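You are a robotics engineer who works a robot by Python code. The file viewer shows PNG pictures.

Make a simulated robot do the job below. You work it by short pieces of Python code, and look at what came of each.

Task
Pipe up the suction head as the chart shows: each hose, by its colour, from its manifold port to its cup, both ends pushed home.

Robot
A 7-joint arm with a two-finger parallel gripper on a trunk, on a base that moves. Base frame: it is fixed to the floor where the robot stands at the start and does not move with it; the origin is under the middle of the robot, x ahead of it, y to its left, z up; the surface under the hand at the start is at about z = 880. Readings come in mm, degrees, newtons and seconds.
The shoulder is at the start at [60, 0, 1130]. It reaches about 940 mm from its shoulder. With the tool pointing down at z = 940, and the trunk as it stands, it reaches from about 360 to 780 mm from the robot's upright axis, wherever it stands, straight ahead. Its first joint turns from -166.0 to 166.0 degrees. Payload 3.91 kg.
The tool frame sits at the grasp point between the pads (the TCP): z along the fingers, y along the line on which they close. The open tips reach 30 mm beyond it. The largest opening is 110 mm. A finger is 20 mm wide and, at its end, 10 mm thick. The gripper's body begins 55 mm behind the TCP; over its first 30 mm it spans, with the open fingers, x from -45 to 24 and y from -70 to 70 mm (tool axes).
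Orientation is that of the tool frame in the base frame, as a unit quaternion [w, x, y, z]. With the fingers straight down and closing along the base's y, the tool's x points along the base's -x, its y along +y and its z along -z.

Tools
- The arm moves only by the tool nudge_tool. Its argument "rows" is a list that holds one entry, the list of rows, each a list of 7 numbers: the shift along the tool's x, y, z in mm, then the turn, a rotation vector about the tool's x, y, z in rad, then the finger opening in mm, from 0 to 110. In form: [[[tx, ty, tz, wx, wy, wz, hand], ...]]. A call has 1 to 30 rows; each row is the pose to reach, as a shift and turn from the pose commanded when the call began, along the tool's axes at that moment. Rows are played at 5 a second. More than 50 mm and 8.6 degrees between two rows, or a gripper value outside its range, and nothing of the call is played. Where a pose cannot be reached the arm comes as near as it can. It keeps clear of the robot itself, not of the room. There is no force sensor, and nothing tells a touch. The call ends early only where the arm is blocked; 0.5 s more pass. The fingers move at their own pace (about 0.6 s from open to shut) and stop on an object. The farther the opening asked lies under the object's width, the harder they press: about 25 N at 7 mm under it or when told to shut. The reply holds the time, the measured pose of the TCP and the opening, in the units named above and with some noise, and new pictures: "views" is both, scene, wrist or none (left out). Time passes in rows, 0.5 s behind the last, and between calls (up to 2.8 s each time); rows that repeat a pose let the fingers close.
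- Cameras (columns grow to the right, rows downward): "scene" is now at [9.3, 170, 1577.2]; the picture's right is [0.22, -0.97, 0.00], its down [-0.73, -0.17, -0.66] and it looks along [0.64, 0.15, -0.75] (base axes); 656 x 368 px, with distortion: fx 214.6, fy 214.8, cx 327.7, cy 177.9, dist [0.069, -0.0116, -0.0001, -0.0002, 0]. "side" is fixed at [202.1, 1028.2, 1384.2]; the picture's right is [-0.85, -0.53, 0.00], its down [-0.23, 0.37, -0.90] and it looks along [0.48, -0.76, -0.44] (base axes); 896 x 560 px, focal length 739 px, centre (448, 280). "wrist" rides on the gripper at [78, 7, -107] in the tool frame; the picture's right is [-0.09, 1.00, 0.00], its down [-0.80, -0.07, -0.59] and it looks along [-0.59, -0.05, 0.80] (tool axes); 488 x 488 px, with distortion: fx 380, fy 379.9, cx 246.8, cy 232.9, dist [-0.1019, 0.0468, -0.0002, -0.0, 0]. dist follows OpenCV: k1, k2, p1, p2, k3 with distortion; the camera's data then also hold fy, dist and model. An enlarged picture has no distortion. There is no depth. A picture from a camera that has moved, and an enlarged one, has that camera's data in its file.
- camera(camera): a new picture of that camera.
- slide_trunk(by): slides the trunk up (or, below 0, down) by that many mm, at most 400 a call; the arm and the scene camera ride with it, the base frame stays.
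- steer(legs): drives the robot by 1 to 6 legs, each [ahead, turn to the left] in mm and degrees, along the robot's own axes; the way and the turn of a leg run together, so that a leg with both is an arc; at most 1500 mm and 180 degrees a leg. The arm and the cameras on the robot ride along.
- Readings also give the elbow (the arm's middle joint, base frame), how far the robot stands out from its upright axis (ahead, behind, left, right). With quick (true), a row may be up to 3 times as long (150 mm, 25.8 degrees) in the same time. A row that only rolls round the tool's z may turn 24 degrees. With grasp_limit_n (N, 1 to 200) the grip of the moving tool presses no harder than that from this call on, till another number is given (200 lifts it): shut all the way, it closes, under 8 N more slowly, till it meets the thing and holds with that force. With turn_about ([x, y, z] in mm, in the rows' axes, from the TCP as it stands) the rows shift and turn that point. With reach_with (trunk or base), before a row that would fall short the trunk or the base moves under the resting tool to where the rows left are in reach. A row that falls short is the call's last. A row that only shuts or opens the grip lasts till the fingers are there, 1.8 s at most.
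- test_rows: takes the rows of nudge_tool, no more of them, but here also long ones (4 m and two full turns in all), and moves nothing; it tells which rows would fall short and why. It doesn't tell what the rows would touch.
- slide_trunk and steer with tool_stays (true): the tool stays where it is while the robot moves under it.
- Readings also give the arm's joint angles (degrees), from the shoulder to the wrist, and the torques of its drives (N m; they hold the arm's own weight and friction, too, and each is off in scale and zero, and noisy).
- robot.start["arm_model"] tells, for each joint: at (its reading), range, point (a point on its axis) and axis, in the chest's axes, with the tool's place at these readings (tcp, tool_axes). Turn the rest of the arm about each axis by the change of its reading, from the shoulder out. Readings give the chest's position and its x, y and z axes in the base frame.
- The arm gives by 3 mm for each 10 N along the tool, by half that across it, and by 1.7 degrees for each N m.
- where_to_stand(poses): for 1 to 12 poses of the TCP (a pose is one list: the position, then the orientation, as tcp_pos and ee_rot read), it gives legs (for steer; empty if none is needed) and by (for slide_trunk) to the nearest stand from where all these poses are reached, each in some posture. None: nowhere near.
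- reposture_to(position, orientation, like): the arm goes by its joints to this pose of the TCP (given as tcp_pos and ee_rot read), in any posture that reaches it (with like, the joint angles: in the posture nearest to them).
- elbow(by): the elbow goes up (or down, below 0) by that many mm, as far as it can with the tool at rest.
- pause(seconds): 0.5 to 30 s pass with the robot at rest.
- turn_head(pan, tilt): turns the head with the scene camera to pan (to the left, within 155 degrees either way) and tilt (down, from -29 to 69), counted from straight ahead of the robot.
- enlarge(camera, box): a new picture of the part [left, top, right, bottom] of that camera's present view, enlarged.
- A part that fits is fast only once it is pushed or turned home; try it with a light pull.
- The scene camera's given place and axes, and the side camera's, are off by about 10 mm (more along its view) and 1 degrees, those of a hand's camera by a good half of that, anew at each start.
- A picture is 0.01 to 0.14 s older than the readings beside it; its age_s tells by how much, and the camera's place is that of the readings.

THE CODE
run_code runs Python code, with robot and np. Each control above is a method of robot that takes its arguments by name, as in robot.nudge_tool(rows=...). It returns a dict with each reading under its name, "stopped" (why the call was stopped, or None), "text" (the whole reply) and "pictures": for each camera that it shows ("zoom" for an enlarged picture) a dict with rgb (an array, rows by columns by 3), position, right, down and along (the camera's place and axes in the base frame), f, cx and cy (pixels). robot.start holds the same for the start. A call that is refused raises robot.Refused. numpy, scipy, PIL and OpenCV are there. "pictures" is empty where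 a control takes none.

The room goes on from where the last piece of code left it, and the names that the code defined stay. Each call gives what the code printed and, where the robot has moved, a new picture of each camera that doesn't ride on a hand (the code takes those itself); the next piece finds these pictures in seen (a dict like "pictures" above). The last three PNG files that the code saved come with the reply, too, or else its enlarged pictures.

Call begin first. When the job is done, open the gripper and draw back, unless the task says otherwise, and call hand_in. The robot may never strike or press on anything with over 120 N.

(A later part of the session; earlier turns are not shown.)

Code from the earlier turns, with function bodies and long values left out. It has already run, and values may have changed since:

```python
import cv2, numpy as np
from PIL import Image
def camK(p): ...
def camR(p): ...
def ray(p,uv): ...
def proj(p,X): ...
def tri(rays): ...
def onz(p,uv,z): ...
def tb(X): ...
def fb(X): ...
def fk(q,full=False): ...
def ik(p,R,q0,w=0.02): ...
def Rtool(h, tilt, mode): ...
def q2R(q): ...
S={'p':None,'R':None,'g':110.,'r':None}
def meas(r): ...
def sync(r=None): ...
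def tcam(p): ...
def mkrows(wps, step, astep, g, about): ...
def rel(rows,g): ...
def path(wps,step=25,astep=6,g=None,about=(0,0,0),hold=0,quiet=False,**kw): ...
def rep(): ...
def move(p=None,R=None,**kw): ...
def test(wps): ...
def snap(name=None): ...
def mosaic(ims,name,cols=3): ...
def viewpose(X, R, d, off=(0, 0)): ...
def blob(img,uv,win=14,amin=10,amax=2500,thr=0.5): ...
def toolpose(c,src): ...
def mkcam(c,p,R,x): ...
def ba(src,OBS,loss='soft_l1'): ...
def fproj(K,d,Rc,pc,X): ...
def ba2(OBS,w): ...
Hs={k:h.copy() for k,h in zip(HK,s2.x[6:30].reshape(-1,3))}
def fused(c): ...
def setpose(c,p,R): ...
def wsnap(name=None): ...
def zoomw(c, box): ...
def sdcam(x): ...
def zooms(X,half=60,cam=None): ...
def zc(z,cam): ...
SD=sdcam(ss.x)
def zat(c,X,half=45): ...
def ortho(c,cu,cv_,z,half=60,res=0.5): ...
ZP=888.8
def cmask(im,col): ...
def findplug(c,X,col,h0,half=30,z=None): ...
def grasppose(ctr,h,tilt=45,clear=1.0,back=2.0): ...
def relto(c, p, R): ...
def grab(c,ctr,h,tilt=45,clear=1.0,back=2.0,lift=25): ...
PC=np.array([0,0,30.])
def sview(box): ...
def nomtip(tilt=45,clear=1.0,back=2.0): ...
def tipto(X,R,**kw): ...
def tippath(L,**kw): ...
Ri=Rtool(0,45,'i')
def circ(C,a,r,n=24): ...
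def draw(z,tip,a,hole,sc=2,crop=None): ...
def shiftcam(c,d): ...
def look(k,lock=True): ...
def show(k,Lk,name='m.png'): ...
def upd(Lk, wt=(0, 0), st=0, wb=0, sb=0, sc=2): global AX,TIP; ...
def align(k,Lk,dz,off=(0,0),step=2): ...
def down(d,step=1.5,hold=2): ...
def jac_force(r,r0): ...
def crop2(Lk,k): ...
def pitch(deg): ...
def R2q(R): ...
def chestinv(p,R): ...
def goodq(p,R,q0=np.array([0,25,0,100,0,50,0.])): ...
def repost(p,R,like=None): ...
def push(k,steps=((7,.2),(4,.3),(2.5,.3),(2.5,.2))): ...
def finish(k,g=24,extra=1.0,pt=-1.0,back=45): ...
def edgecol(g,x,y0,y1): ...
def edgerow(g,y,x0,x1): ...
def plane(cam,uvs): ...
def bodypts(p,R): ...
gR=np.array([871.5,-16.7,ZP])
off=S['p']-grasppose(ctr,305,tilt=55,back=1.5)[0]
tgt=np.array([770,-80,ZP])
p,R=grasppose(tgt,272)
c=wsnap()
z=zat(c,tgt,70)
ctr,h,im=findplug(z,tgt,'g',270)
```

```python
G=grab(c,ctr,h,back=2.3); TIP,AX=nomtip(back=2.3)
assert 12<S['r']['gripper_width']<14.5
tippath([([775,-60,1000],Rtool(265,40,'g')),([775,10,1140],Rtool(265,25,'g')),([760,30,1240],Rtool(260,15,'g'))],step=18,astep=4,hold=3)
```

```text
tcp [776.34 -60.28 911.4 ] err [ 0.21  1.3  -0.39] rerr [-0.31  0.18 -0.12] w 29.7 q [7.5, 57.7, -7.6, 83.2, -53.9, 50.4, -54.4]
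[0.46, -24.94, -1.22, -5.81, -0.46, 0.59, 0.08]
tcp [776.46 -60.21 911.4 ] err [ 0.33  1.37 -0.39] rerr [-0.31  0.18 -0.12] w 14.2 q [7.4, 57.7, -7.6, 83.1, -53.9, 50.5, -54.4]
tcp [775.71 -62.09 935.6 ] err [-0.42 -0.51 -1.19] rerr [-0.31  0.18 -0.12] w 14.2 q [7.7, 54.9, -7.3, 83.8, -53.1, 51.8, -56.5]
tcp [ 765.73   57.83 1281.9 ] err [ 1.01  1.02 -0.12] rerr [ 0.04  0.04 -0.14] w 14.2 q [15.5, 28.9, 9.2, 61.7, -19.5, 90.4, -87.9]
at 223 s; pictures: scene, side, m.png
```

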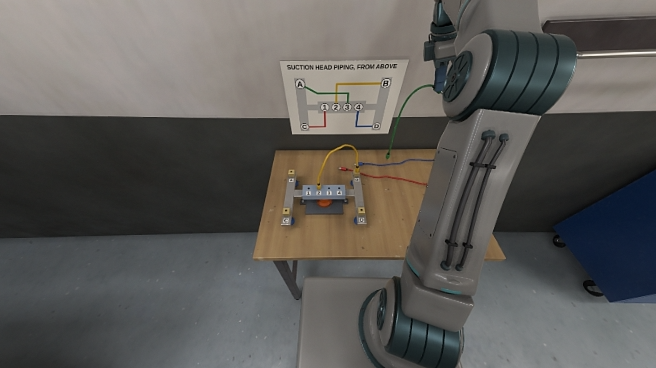

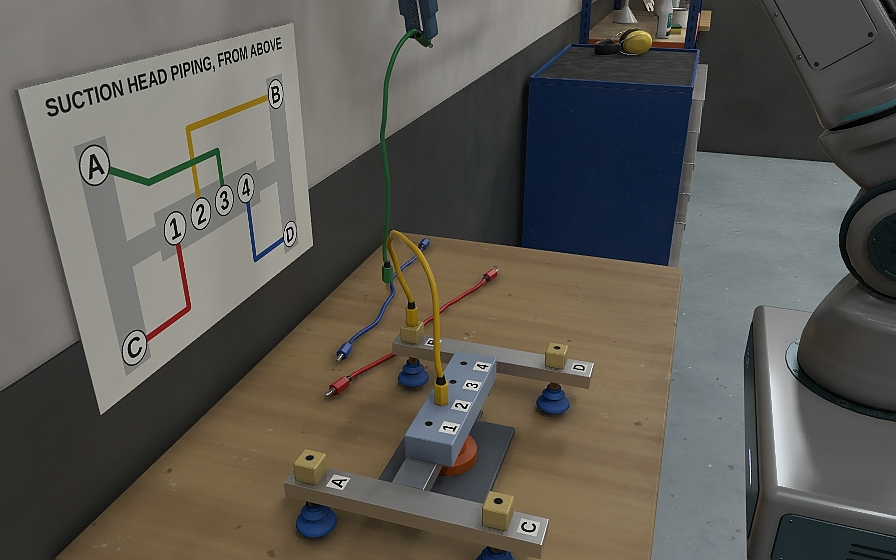

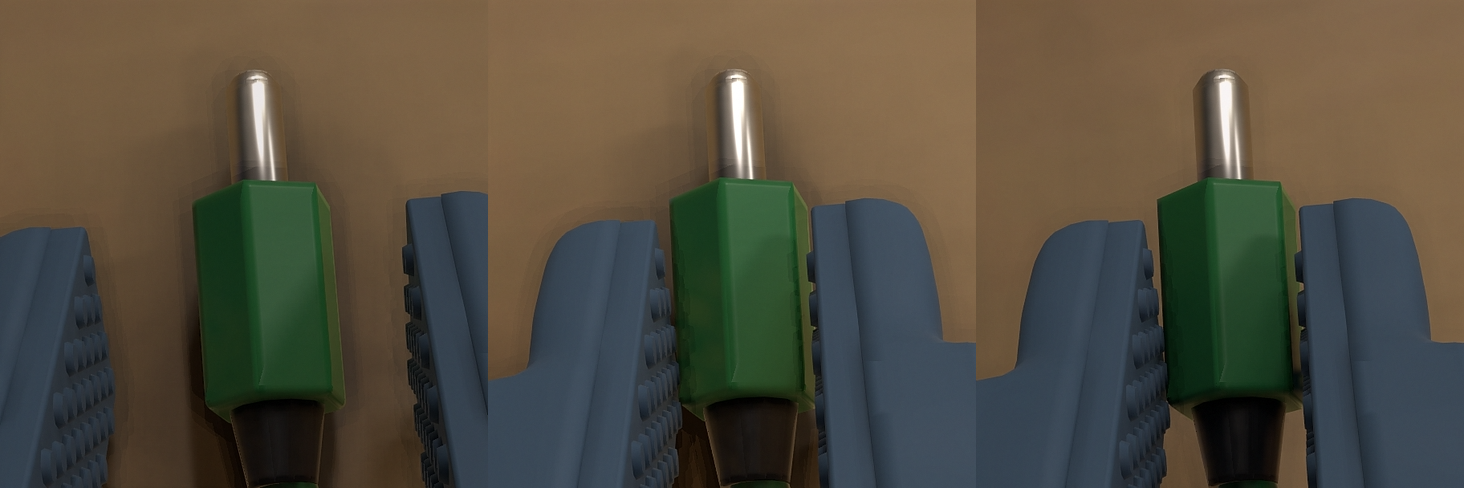

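```python
move(S['p']+[0,-40,0],step=15,quiet=True)
r=robot.steer(legs=[[-200,0]]); print(r['stopped'],tb(r['chest position'])); sync(); rep()
X0=S['p']+S['R']@TIP; print(X0)
L=[([570,0,1230],Rtool(45,5,'i')),([570,30,1215],Rtool(0,15,'i')),([580,80,1200],Rtool(-45,30,'i')),([590,110,1180],Rtool(-80,45,'i'))]
test([(np.array(X)-R@TIP,R) for X,R in L])
tippath(L,step=15,astep=5,hold=5)
```

```text
None [ -38.72  221.28 1128.5 ]
tcp [ 566.21   17.79 1280.2 ] err [0. 0. 0.] rerr [0. 0. 0.] w 14.2 q [18.9, 30.5, 8.5, 59.1, -19.3, 90.1, -92.3]
[ 561.29   -9.01 1238.19]
every row is in reach
tcp [ 585.7   132.44 1224.2 ] err [-0.34  0.   -0.38] rerr [-0.13  0.13 -0.1 ] w 14.2 q [-22.1, 27.4, -22.0, 83.9, -37.8, 68.3, 95.9]
at 239 s; pictures: scene, side
```

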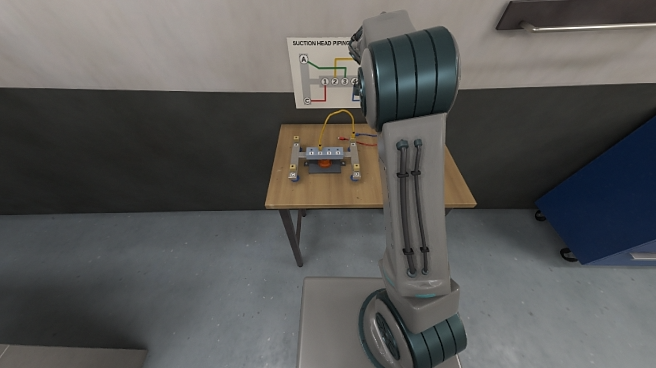

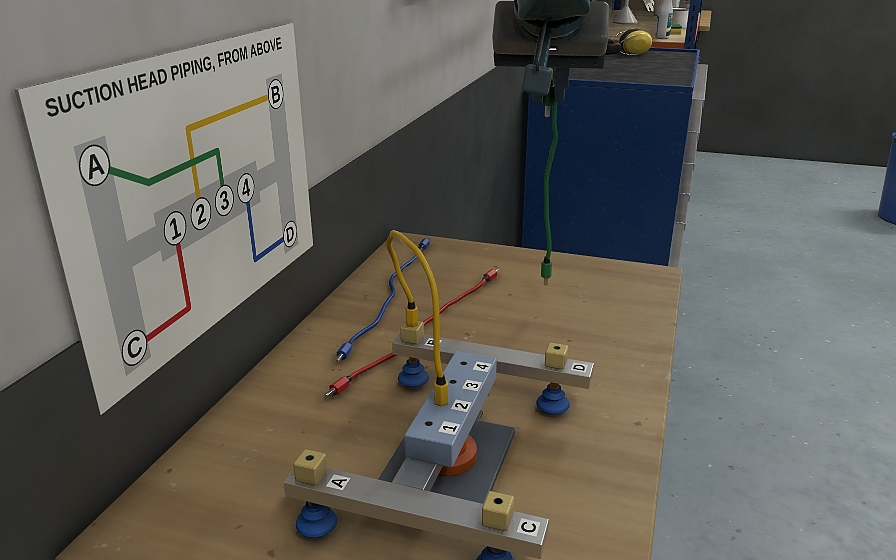

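```python
ims=[]
tippath([([590,130,1135],Rtool(-80,45,'i')),([590,230,1085],Rtool(-60,45,'i'))],step=12,astep=4,hold=2); ims.append(sview([300,100,780,400]))
L=[([580,310,1045],Rtool(-20,45,'i')),([595,355,1010],Ri)]
test([(np.array(X)-R@TIP,R) for X,R in L])
tippath(L,step=10,astep=4,hold=2); ims.append(sview([300,150,780,450]))
mosaic(ims,'m.png',2); c=wsnap('w.png')
```

```text
tcp [ 579.16  249.   1130.3 ] err [ 0.55 -0.73  0.72] rerr [ 0.05  0.2  -0.26] w 14.2 q [-32.8, 28.0, -18.6, 99.2, -46.2, 52.3, 105.0]
every row is in reach
tcp [ 572.49  354.81 1054.7 ] err [ 0.27 -0.19  0.12] rerr [-0.05  0.03  0.03] w 14.2 q [-27.2, 24.6, -9.4, 119.5, -125.1, 11.8, 141.1]
at 248 s; pictures: scene, side, m.png, w.png
```

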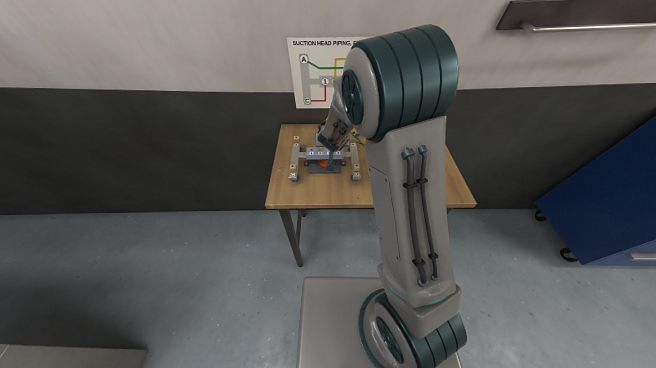

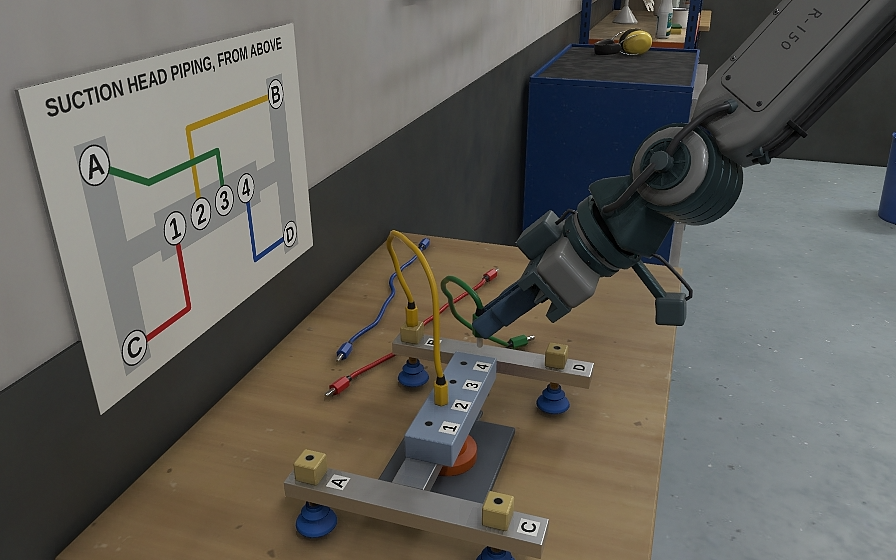

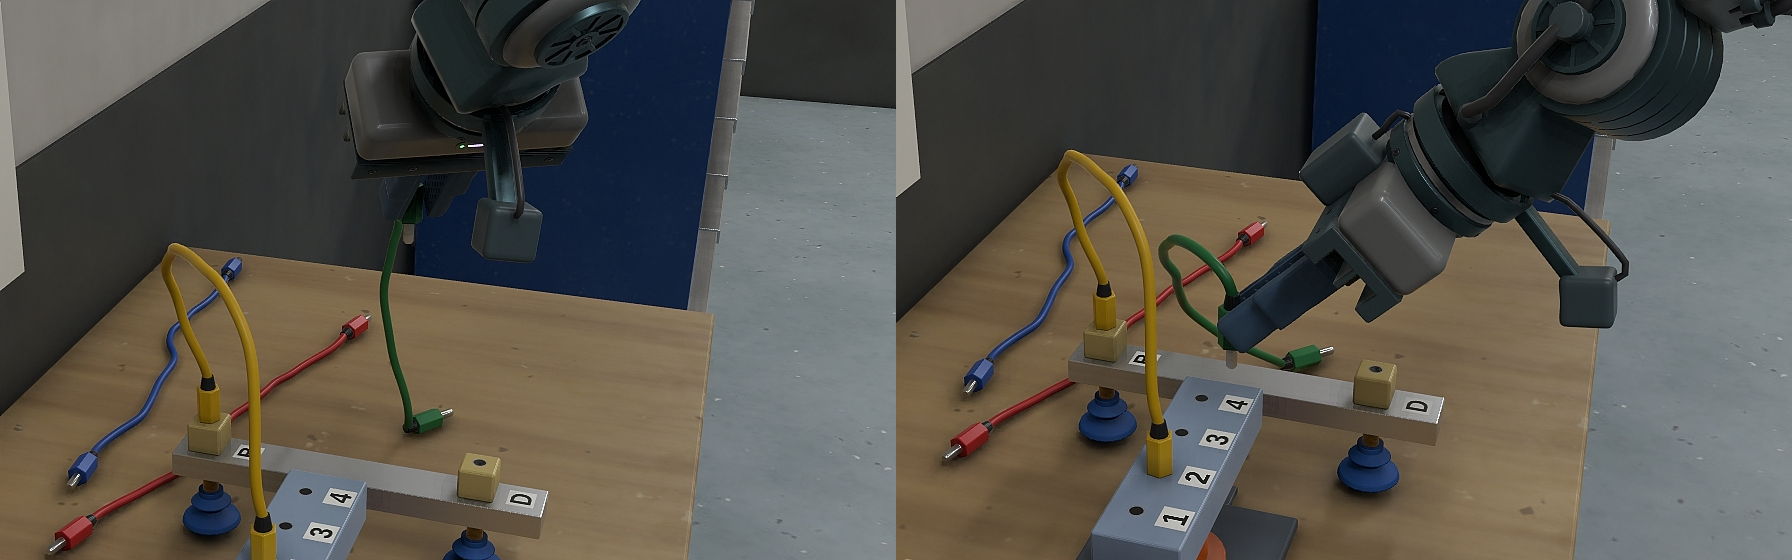

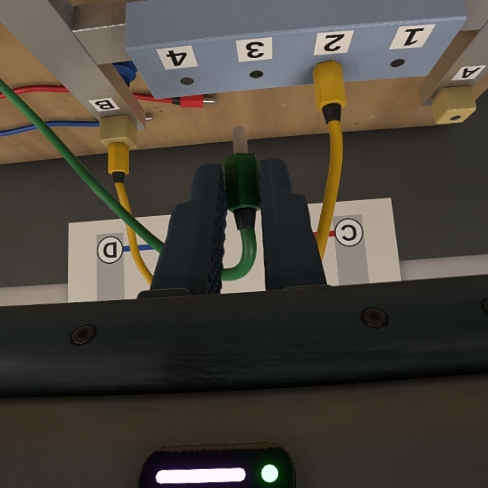

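```python
L=[(Hs['3']+[0,0,20],Ri),(Hs['3']+[0,0,8],Ri),(Hs['3']+[0,0,-22],Rtool(0,42,'i'))]
test([(np.array(X)-R@TIP,R) for X,R in L])
tippath(L[:2],step=8,hold=3)
Lk=look('3'); show('3',Lk)
```

```text
every row is in reach
tcp [ 599.58  364.57 1022.7 ] err [1.53 0.32 1.93] rerr [-0.01  0.03 -0.08] w 14.2 q [-24.2, 31.0, -5.9, 114.8, -129.2, 13.7, 145.2]
hole lock shift [-0.5  -0.27 -0.93]
tip-hole [ 1.19 -0.22  9.27] axis [-0. -0. -1.]
at 250 s; pictures: scene, side, m.png
```

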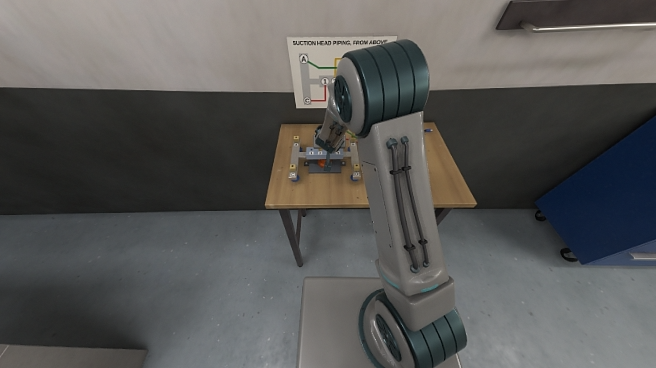

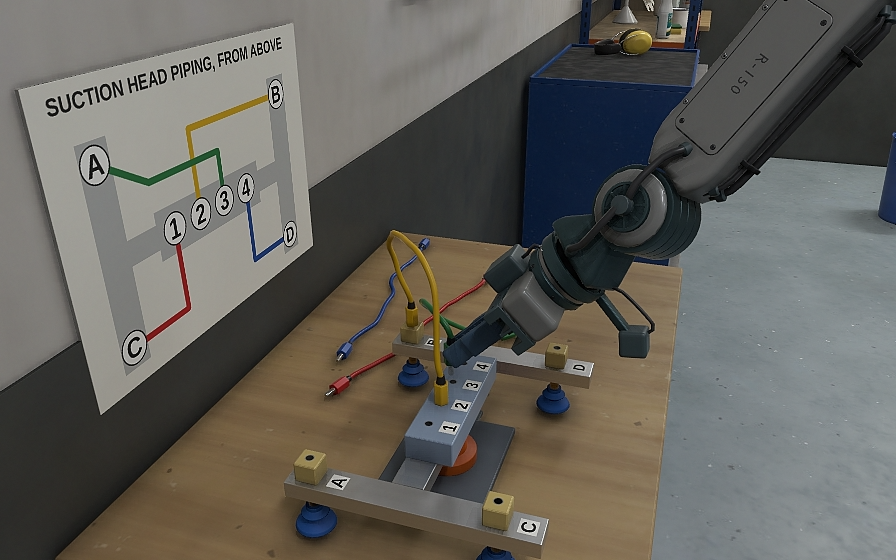

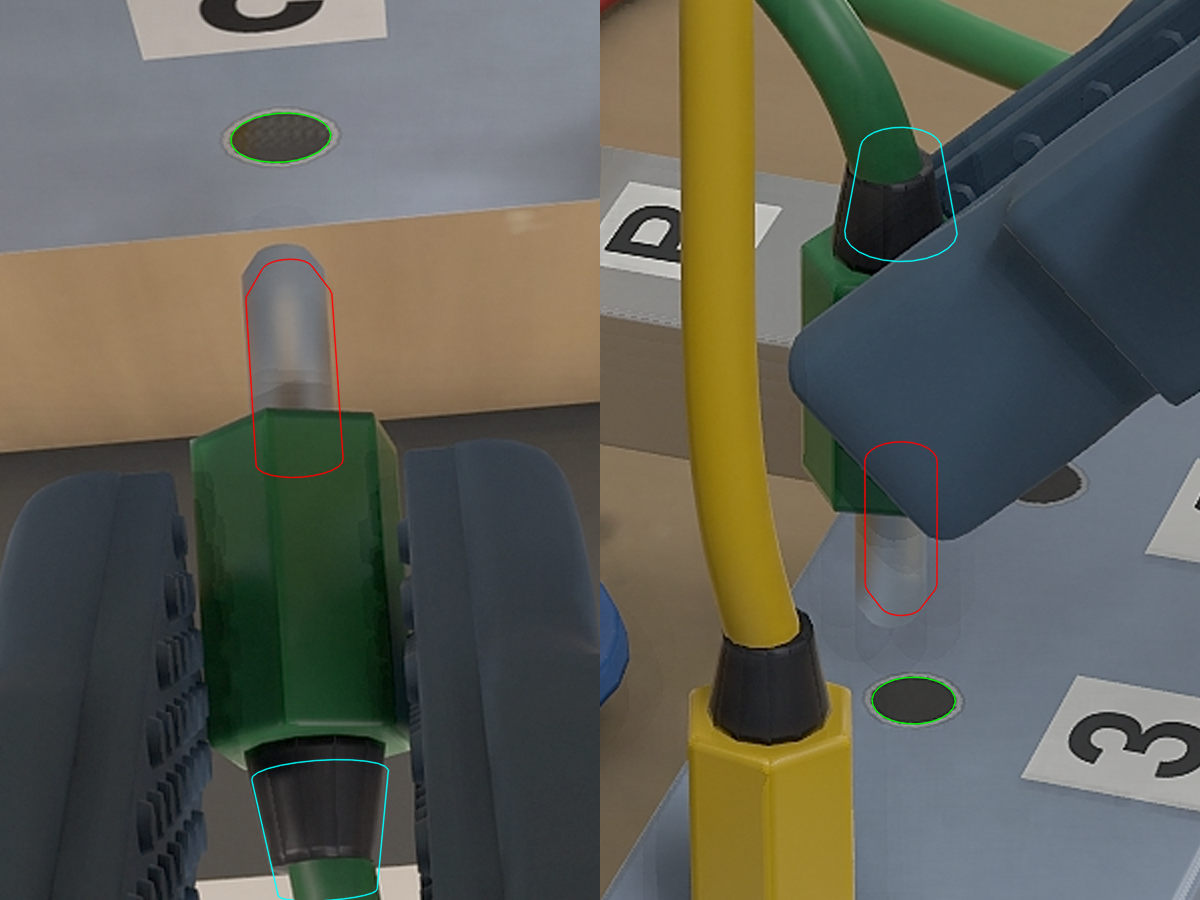

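```python
upd(Lk,wt=(-5.5,-14),st=-9,wb=-4.5,sb=-11)
align('3',Lk,2.5); Lk=look('3',False); show('3',Lk,'a.png')
down(7); r0=S['r']; Lk=look('3',False); show('3',Lk,'b.png')
```

```text
TIP [15.81 -0.37 49.31] AX [ 0.71 -0.    0.7 ] world axis [  -0.38   -0.25 -100.  ]
tcp [ 595.91  364.7  1017.2 ] err [ 0.13 -0.03  1.82] rerr [-0.25  0.26 -0.12] w 14.2 q [-23.1, 31.4, -4.5, 115.2, -130.3, 14.8, 146.1]
tip-hole [-0.6  -0.6   2.99] axis [-0. -0. -1.]
tcp [ 595.27  365.05 1010.7 ] err [-0.5   0.32  2.32] rerr [-0.03 -0.03 -0.13] w 14.2 q [-21.3, 32.1, -2.2, 115.6, -132.3, 16.6, 147.8]
tq [0.61, -16.95, 0.16, -4.8, -0.03, 0.46, 0.08]
tip-hole [-0.81  0.28 -3.36] axis [ 0.  0. -1.]
at 253 s; pictures: scene, side, a.png, b.png
```

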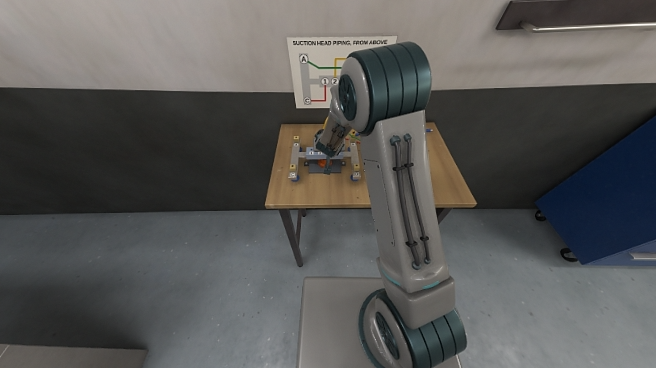

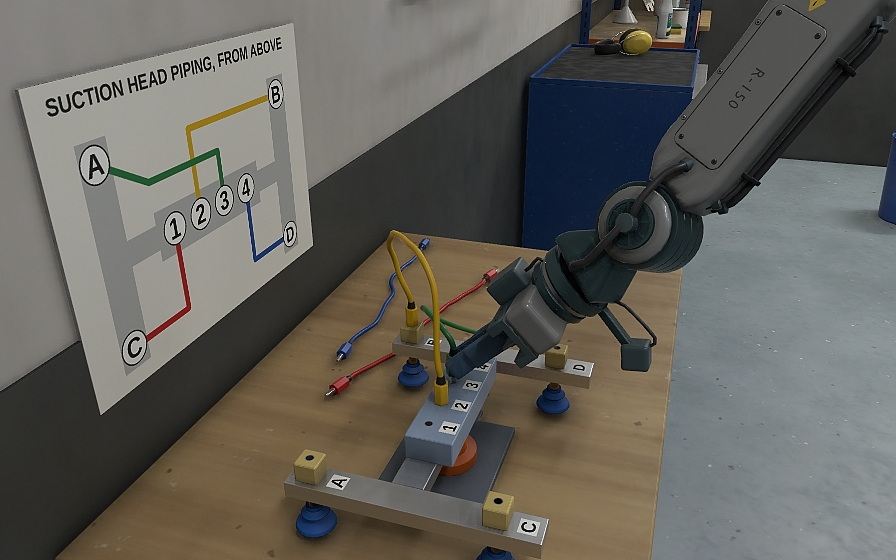

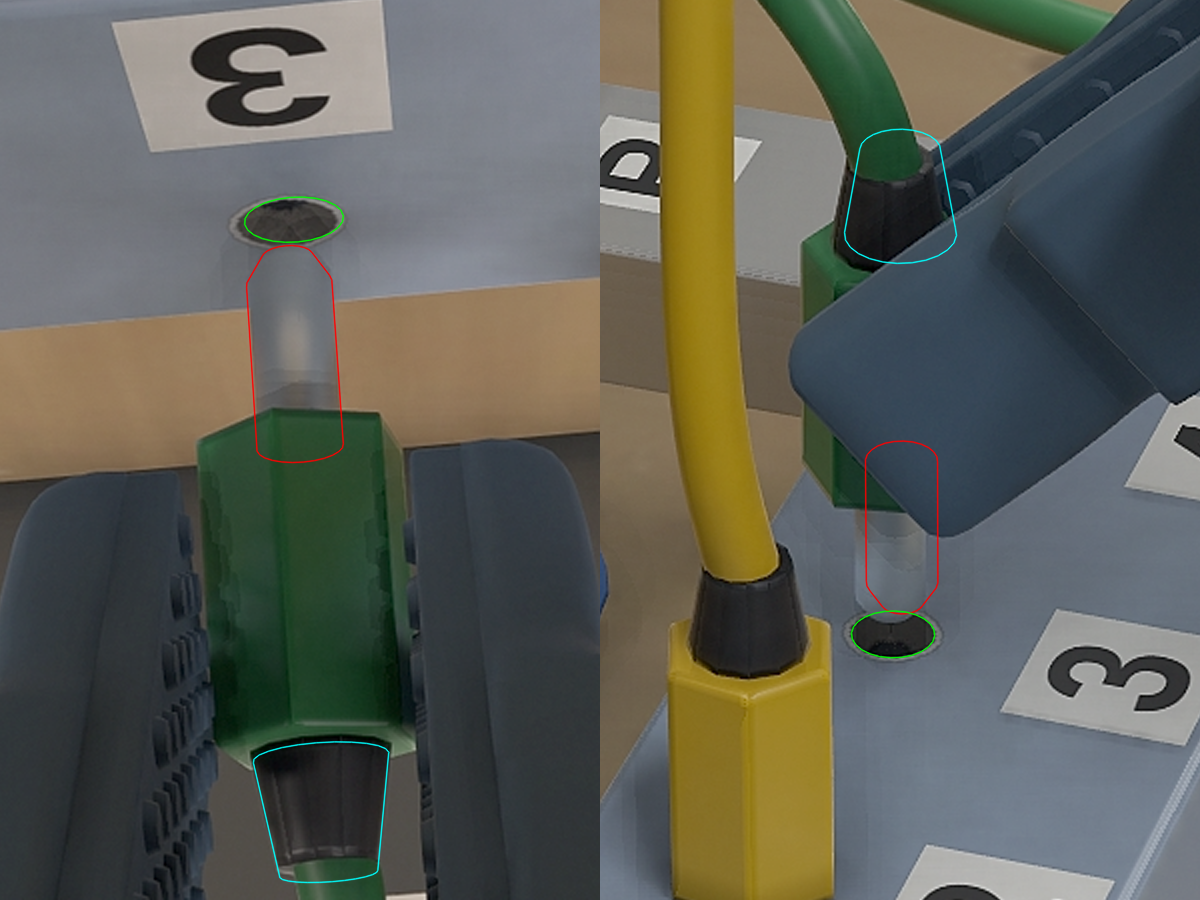

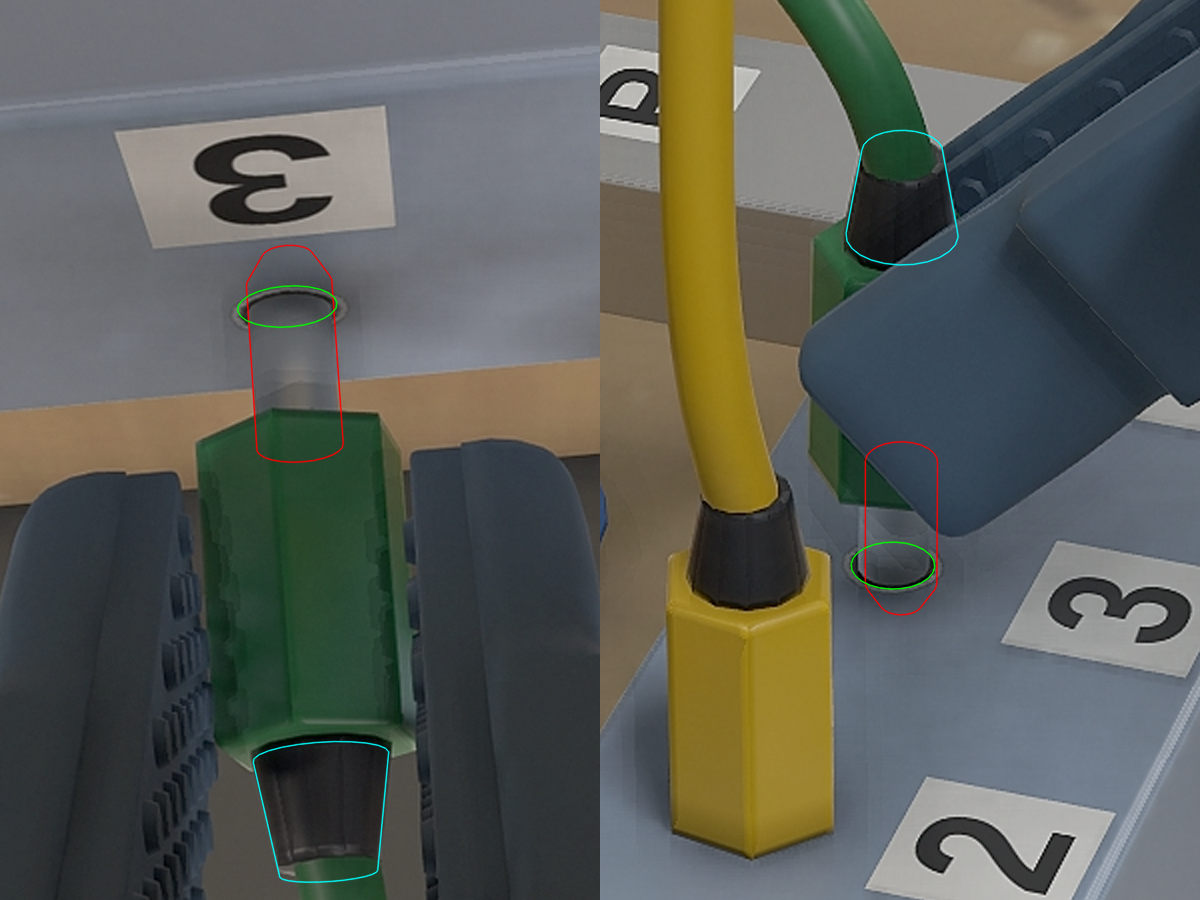

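```python
push('3')
```

```text
err [-0.54 -0.62  4.63] F [ 0.84  0.24 -3.64] depth [-0.61 -0.15 -8.07] w 14.2
err [-0.83 -0.19  6.81] F [ 0.94  0.76 -9.41] depth [-1.04 -0.09 -9.94] w 14.2
err [ 1.45 -0.14  5.09] F [ 1.6  -0.27 -8.04] depth [  0.76   0.3  -13.43] w 14.2
err [ 1.23 -0.12  7.41] F [  0.19   0.17 -10.86] depth [  0.62  -0.02 -13.98] w 14.2
at 257 s; pictures: scene, side, m.png
```

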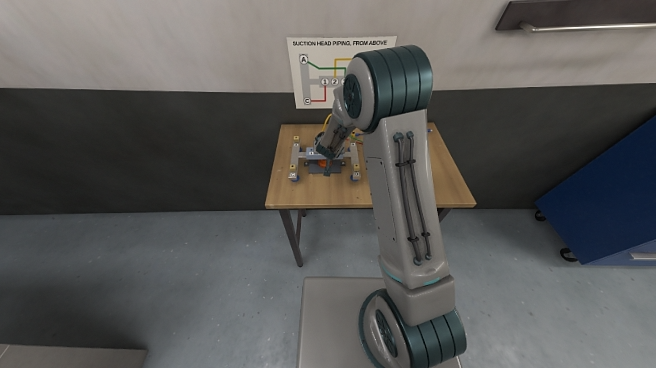

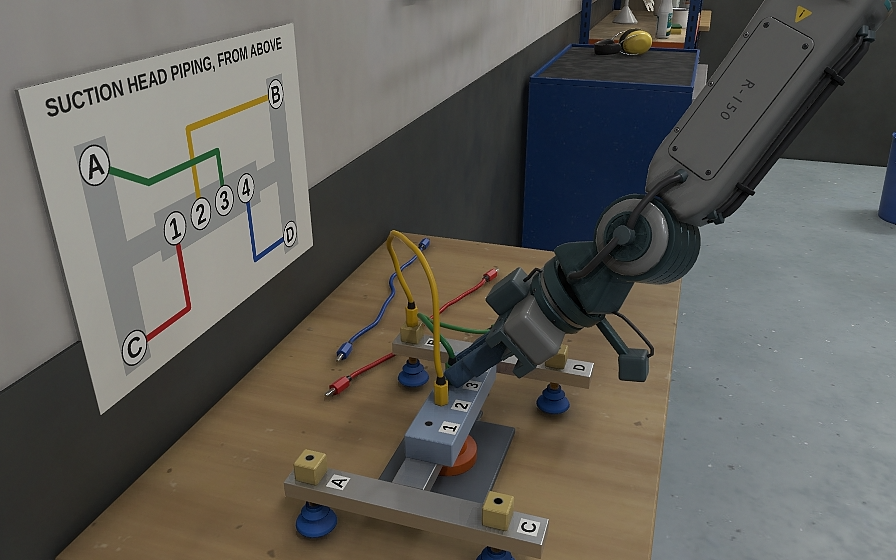

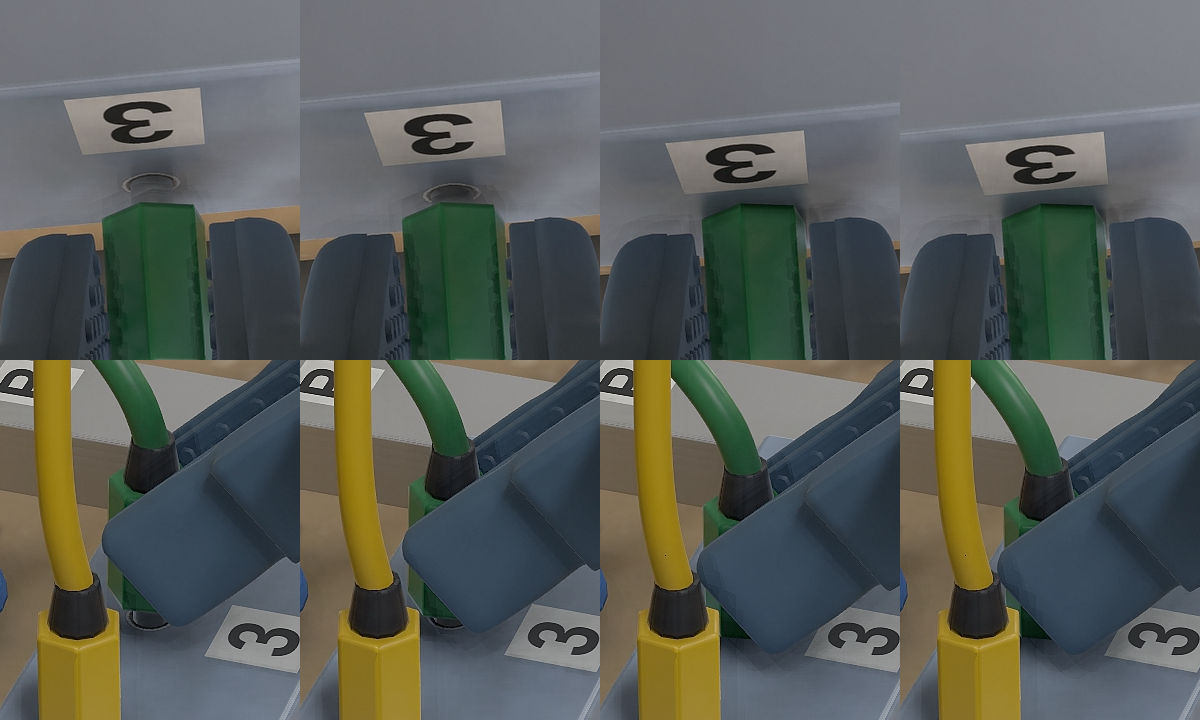

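```python
def finish(k,g=22,extra=0.5,pt=-1.0,back=45,bias=0):
    ims=[]
    move(S['p']-[0,0,extra],step=1.5,hold=1,quiet=True); e=meas(S['r'])[0]-S['p']; print('pressed',e,jac_force(S['r'],r0)); Lk=look(k,False); ims.append(crop2(Lk,k))
    pn=meas(S['r'])[0][2]
    p,R=pitch(pt); move(p+[0,0,e[2]-bias+2],R,step=2,hold=2,quiet=True); print('pulled: dz',meas(S['r'])[0][2]-pn,meas(S['r'])[0]-S['p'],jac_force(S['r'],r0)); Lk=look(k,False); ims.append(crop2(Lk,k))
    move(S['p']-[0,0,2.2],step=1.5,hold=1,quiet=True)
    move(g=g,hold=3,quiet=True); Lk=look(k,False); ims.append(crop2(Lk,k))
    move(S['p']-back*S['R'][:,2],step=10,hold=1); Lk=look(k,False); ims.append(crop2(Lk,k))
    mosaic(ims,'m.png',4)
finish('3',bias=1.5)
move(S['p']+[-20,0,150],step=25)
```

```text
pressed [ 1.23 -0.12  7.91] [ -0.48   0.3  -10.45]
pulled: dz 0.0 [ 1.84 -0.22 -0.09] [ 0.2  -1.02  5.4 ]
tcp [ 563.22  365.78 1030.  ] err [-0.62  1.13  0.21] rerr [ 0.11  0.22 -0.09] w 21.8 q [-20.6, 26.7, 0.5, 121.2, -127.7, 18.0, 143.6]
tcp [ 544.01  364.36 1180.1 ] err [ 0.17 -0.29  0.31] rerr [ 0.11  0.22 -0.09] w 21.8 q [-25.0, 9.2, -3.6, 116.6, -52.0, 17.7, 66.1]
at 264 s; pictures: scene, side, m.png
```

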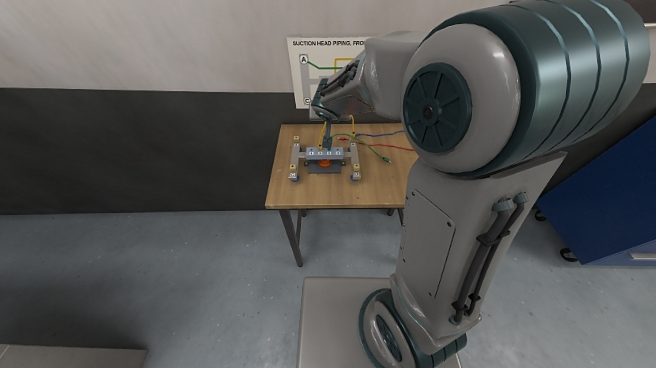

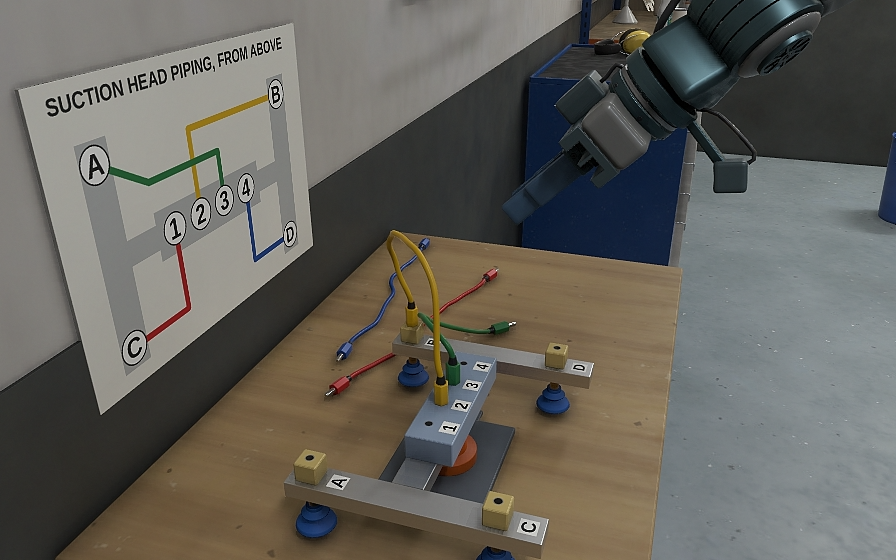

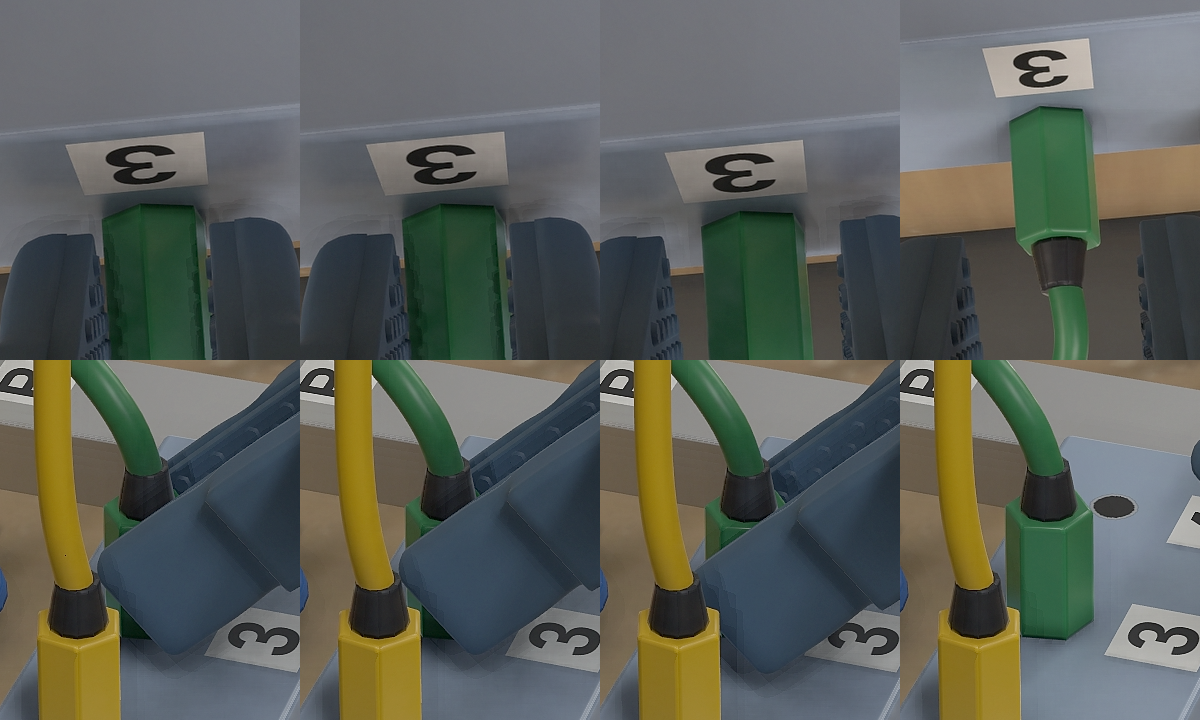

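```python
X=onz(SD,(501,327),ZP); print(X)
R=Rtool(215,12,'g'); p,_=grasppose(X,215,tilt=12)
path([([540,250,1170],Rtool(0,20,'i')),([580,120,1120],Rtool(200,5,'g')),(p+[0,0,60],R)],step=25,g=30,hold=2)
c=wsnap(); z=zat(c,X,70); ctr,h,im=findplug(z,X,'g',215)
mosaic([c['rgb'],z['rgb'],im],'m.png')
```

```text
[637.7  106.99 888.8 ]
tcp [642.46 110.2  974.2 ] err [-1.   -0.81 -0.52] rerr [ 0.07 -0.04  0.07] w 29.7 q [10.2, 56.5, 7.5, 62.4, -14.8, 71.2, -35.4]
plug [637.61 106.81 888.8 ] h 227.5 size 23.274105 13.084487
at 268 s; pictures: scene, side, m.png
```

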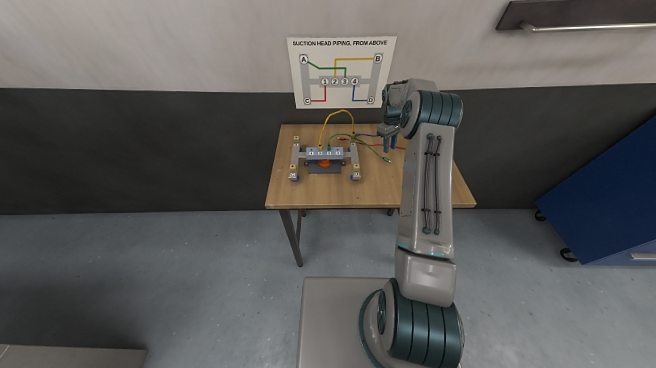

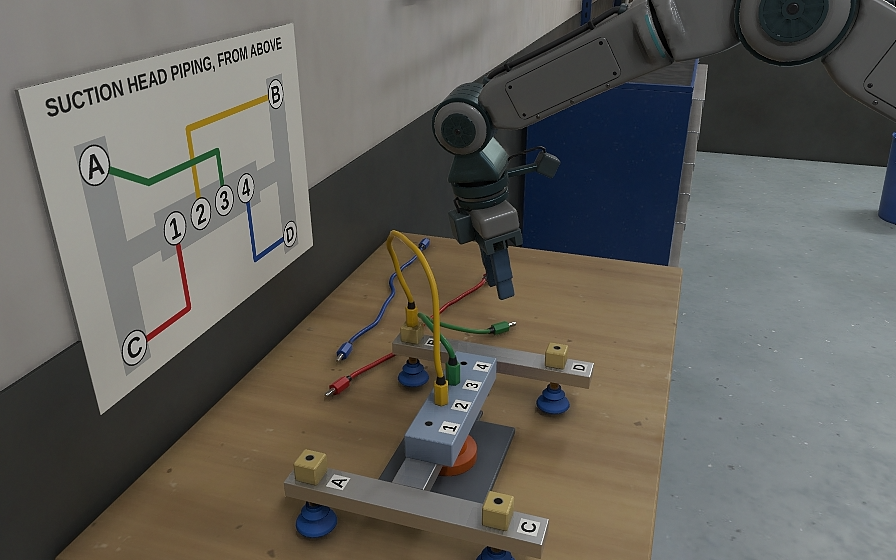

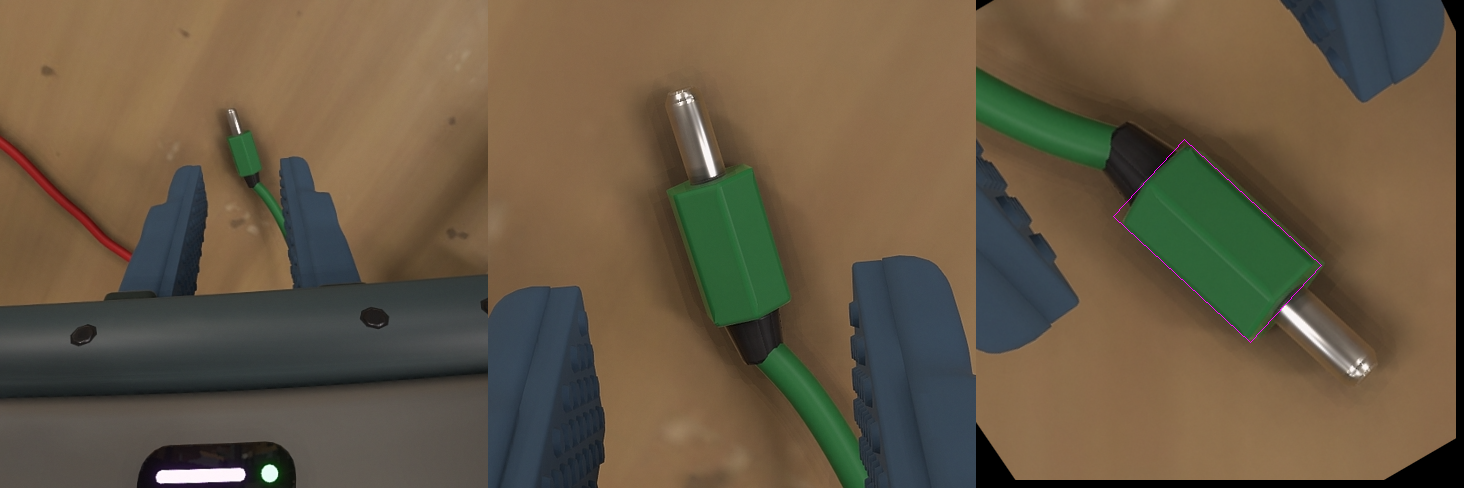

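```python
def shiftplug(c,ctr,h,tgt,h2,tilt=12,back=1,lift=8):
    grab(c,ctr,h,tilt=tilt,back=back,lift=lift)
    assert 12<S['r']['gripper_width']<15
    off=S['p']-grasppose(ctr,h,tilt=tilt,back=back)[0]
    p,R=grasppose(np.array(tgt),h2,tilt=tilt,back=back)
    move(p+off,R,step=10,astep=4,about=PC,quiet=True); move(S['p']-[0,0,lift],step=3,hold=3,quiet=True)
    move(g=30,hold=4,quiet=True); move(S['p']+[0,0,40],step=15,hold=1)
shiftplug(c,ctr,h,[548,105,ZP],245)
tgt=np.array([548,105,ZP]); c=wsnap(); z=zat(c,tgt,70); ctr,h,im=findplug(z,tgt,'g',240)
mosaic([c['rgb'],z['rgb'],im],'m2.png')
```

```text
tcp [641.92 110.53 917.1 ] err [-0.95 -1.35  2.11] rerr [ 0.22  0.11 -0.34] w 29.7 q [10.3, 60.0, 8.4, 65.5, -18.9, 63.4, -43.9]
[0.76, -26.74, 1.62, -6.91, -0.13, 0.17, 0.05]
tcp [642.04 110.61 917.1 ] err [-0.83 -1.27  2.11] rerr [ 0.22  0.11 -0.34] w 13.6 q [10.3, 60.0, 8.4, 65.5, -18.9, 63.5, -43.9]
tcp [643.84 111.73 925.2 ] err [ 0.97 -0.15  2.21] rerr [ 0.22  0.11 -0.34] w 13.6 q [10.3, 59.3, 8.5, 65.5, -18.8, 64.1, -44.0]
tcp [551.28 110.93 956.9 ] err [-0.45 -0.16  1.91] rerr [ 0.04  0.1  -0.17] w 29.7 q [13.9, 42.8, 10.6, 94.2, -24.6, 50.0, -54.6]
plug [571.25 125.22 888.8 ] h 209.9 size 16.341085 14.043221
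at 280 s; pictures: scene, side, m.png, m2.png
```

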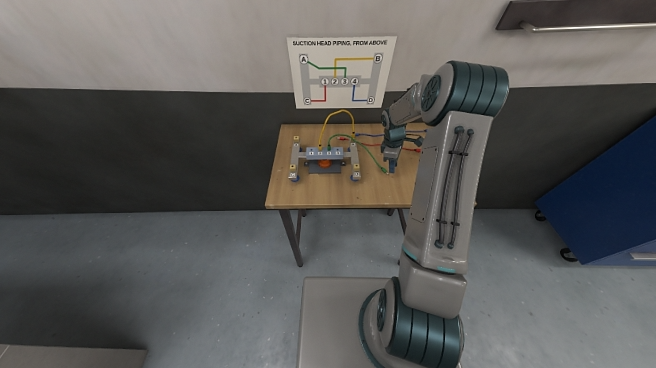

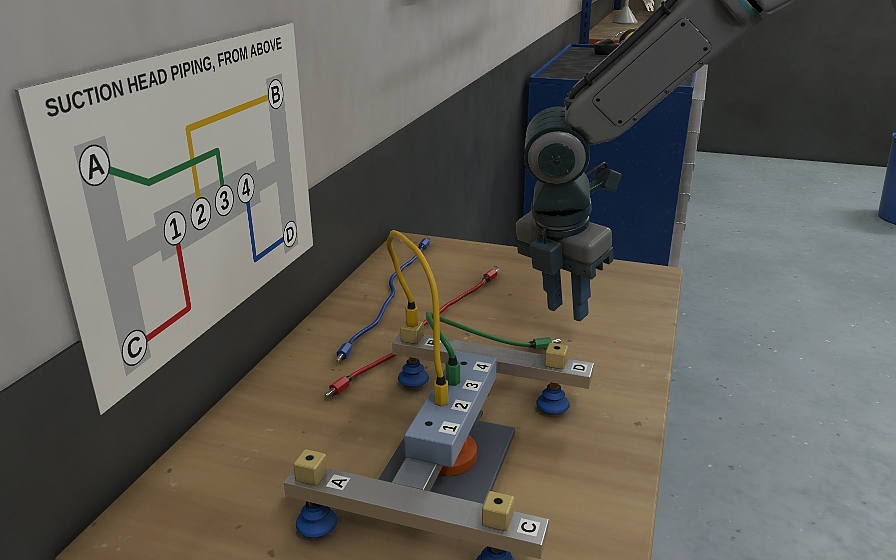

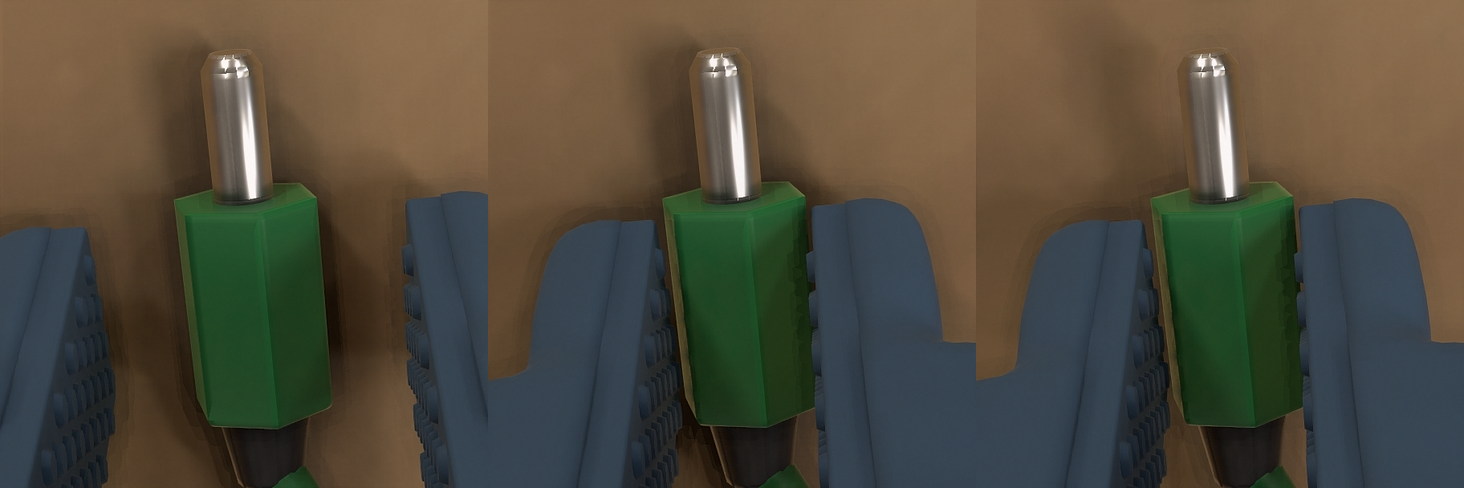

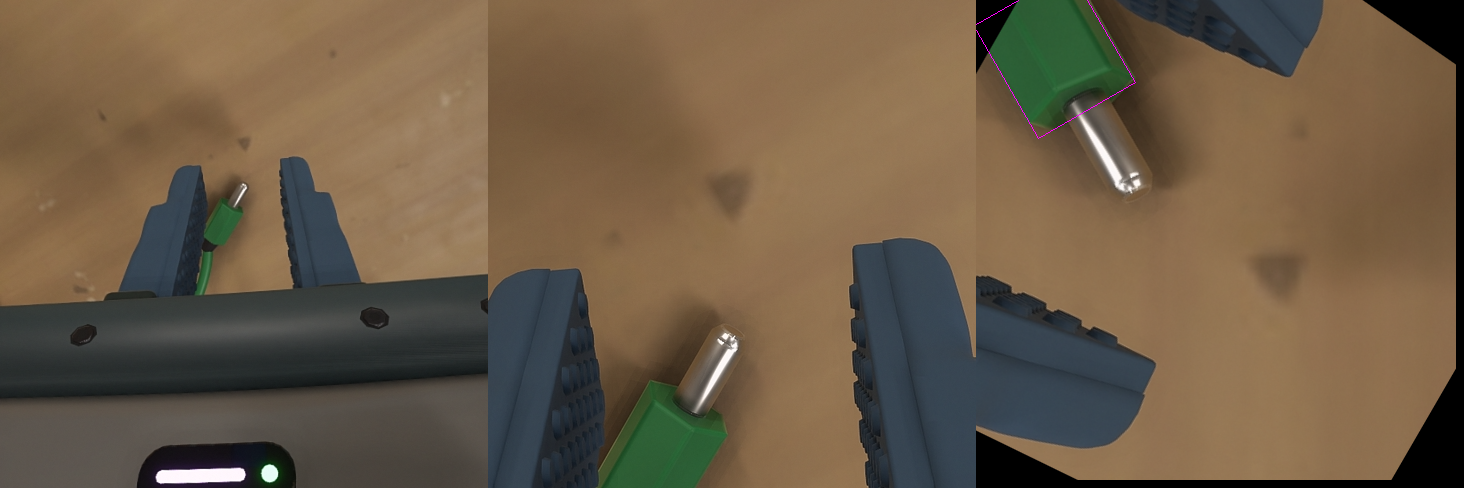

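```python
move(S['p']+[10,10,40],step=20,quiet=True)
r=robot.steer(legs=[[130,0]],tool_stays=True); print(r['stopped'],tb(r['chest position'])); sync(); rep()
X=np.array([574,127,ZP]); p,R=grasppose(X,202)
test([(p+[0,0,35],R),(p,R)])
path([(p+[-10,-10,70],Rtool(205,30,'g')),(p+[0,0,35],R)],step=15,astep=5,hold=2,about=PC)
c=wsnap(); z=zat(c,X,70); ctr,h,im=findplug(z,X,'g',210)
mosaic([c['rgb'],z['rgb'],im],'m.png'); Image.fromarray(sview([300,150,660,375])).save('s.png')
```

```text
None [  92.34  217.71 1130.  ]
tcp [561.49 120.89 995.1 ] err [0. 0. 0.] rerr [0. 0. 0.] w 29.7 q [15.8, 25.6, 10.7, 118.8, -24.2, 42.4, -52.9]
every row is in reach
tcp [593.   133.83 947.9 ] err [ 1.12 -0.39  1.32] rerr [-0.16  0.15  0.22] w 29.7 q [1.5, 51.8, -0.7, 88.1, -17.3, 82.7, -16.3]
plug [575.08 128.4  888.8 ] h 210.1 size 22.826242 12.940452
at 288 s; pictures: scene, side, m.png, s.png
```

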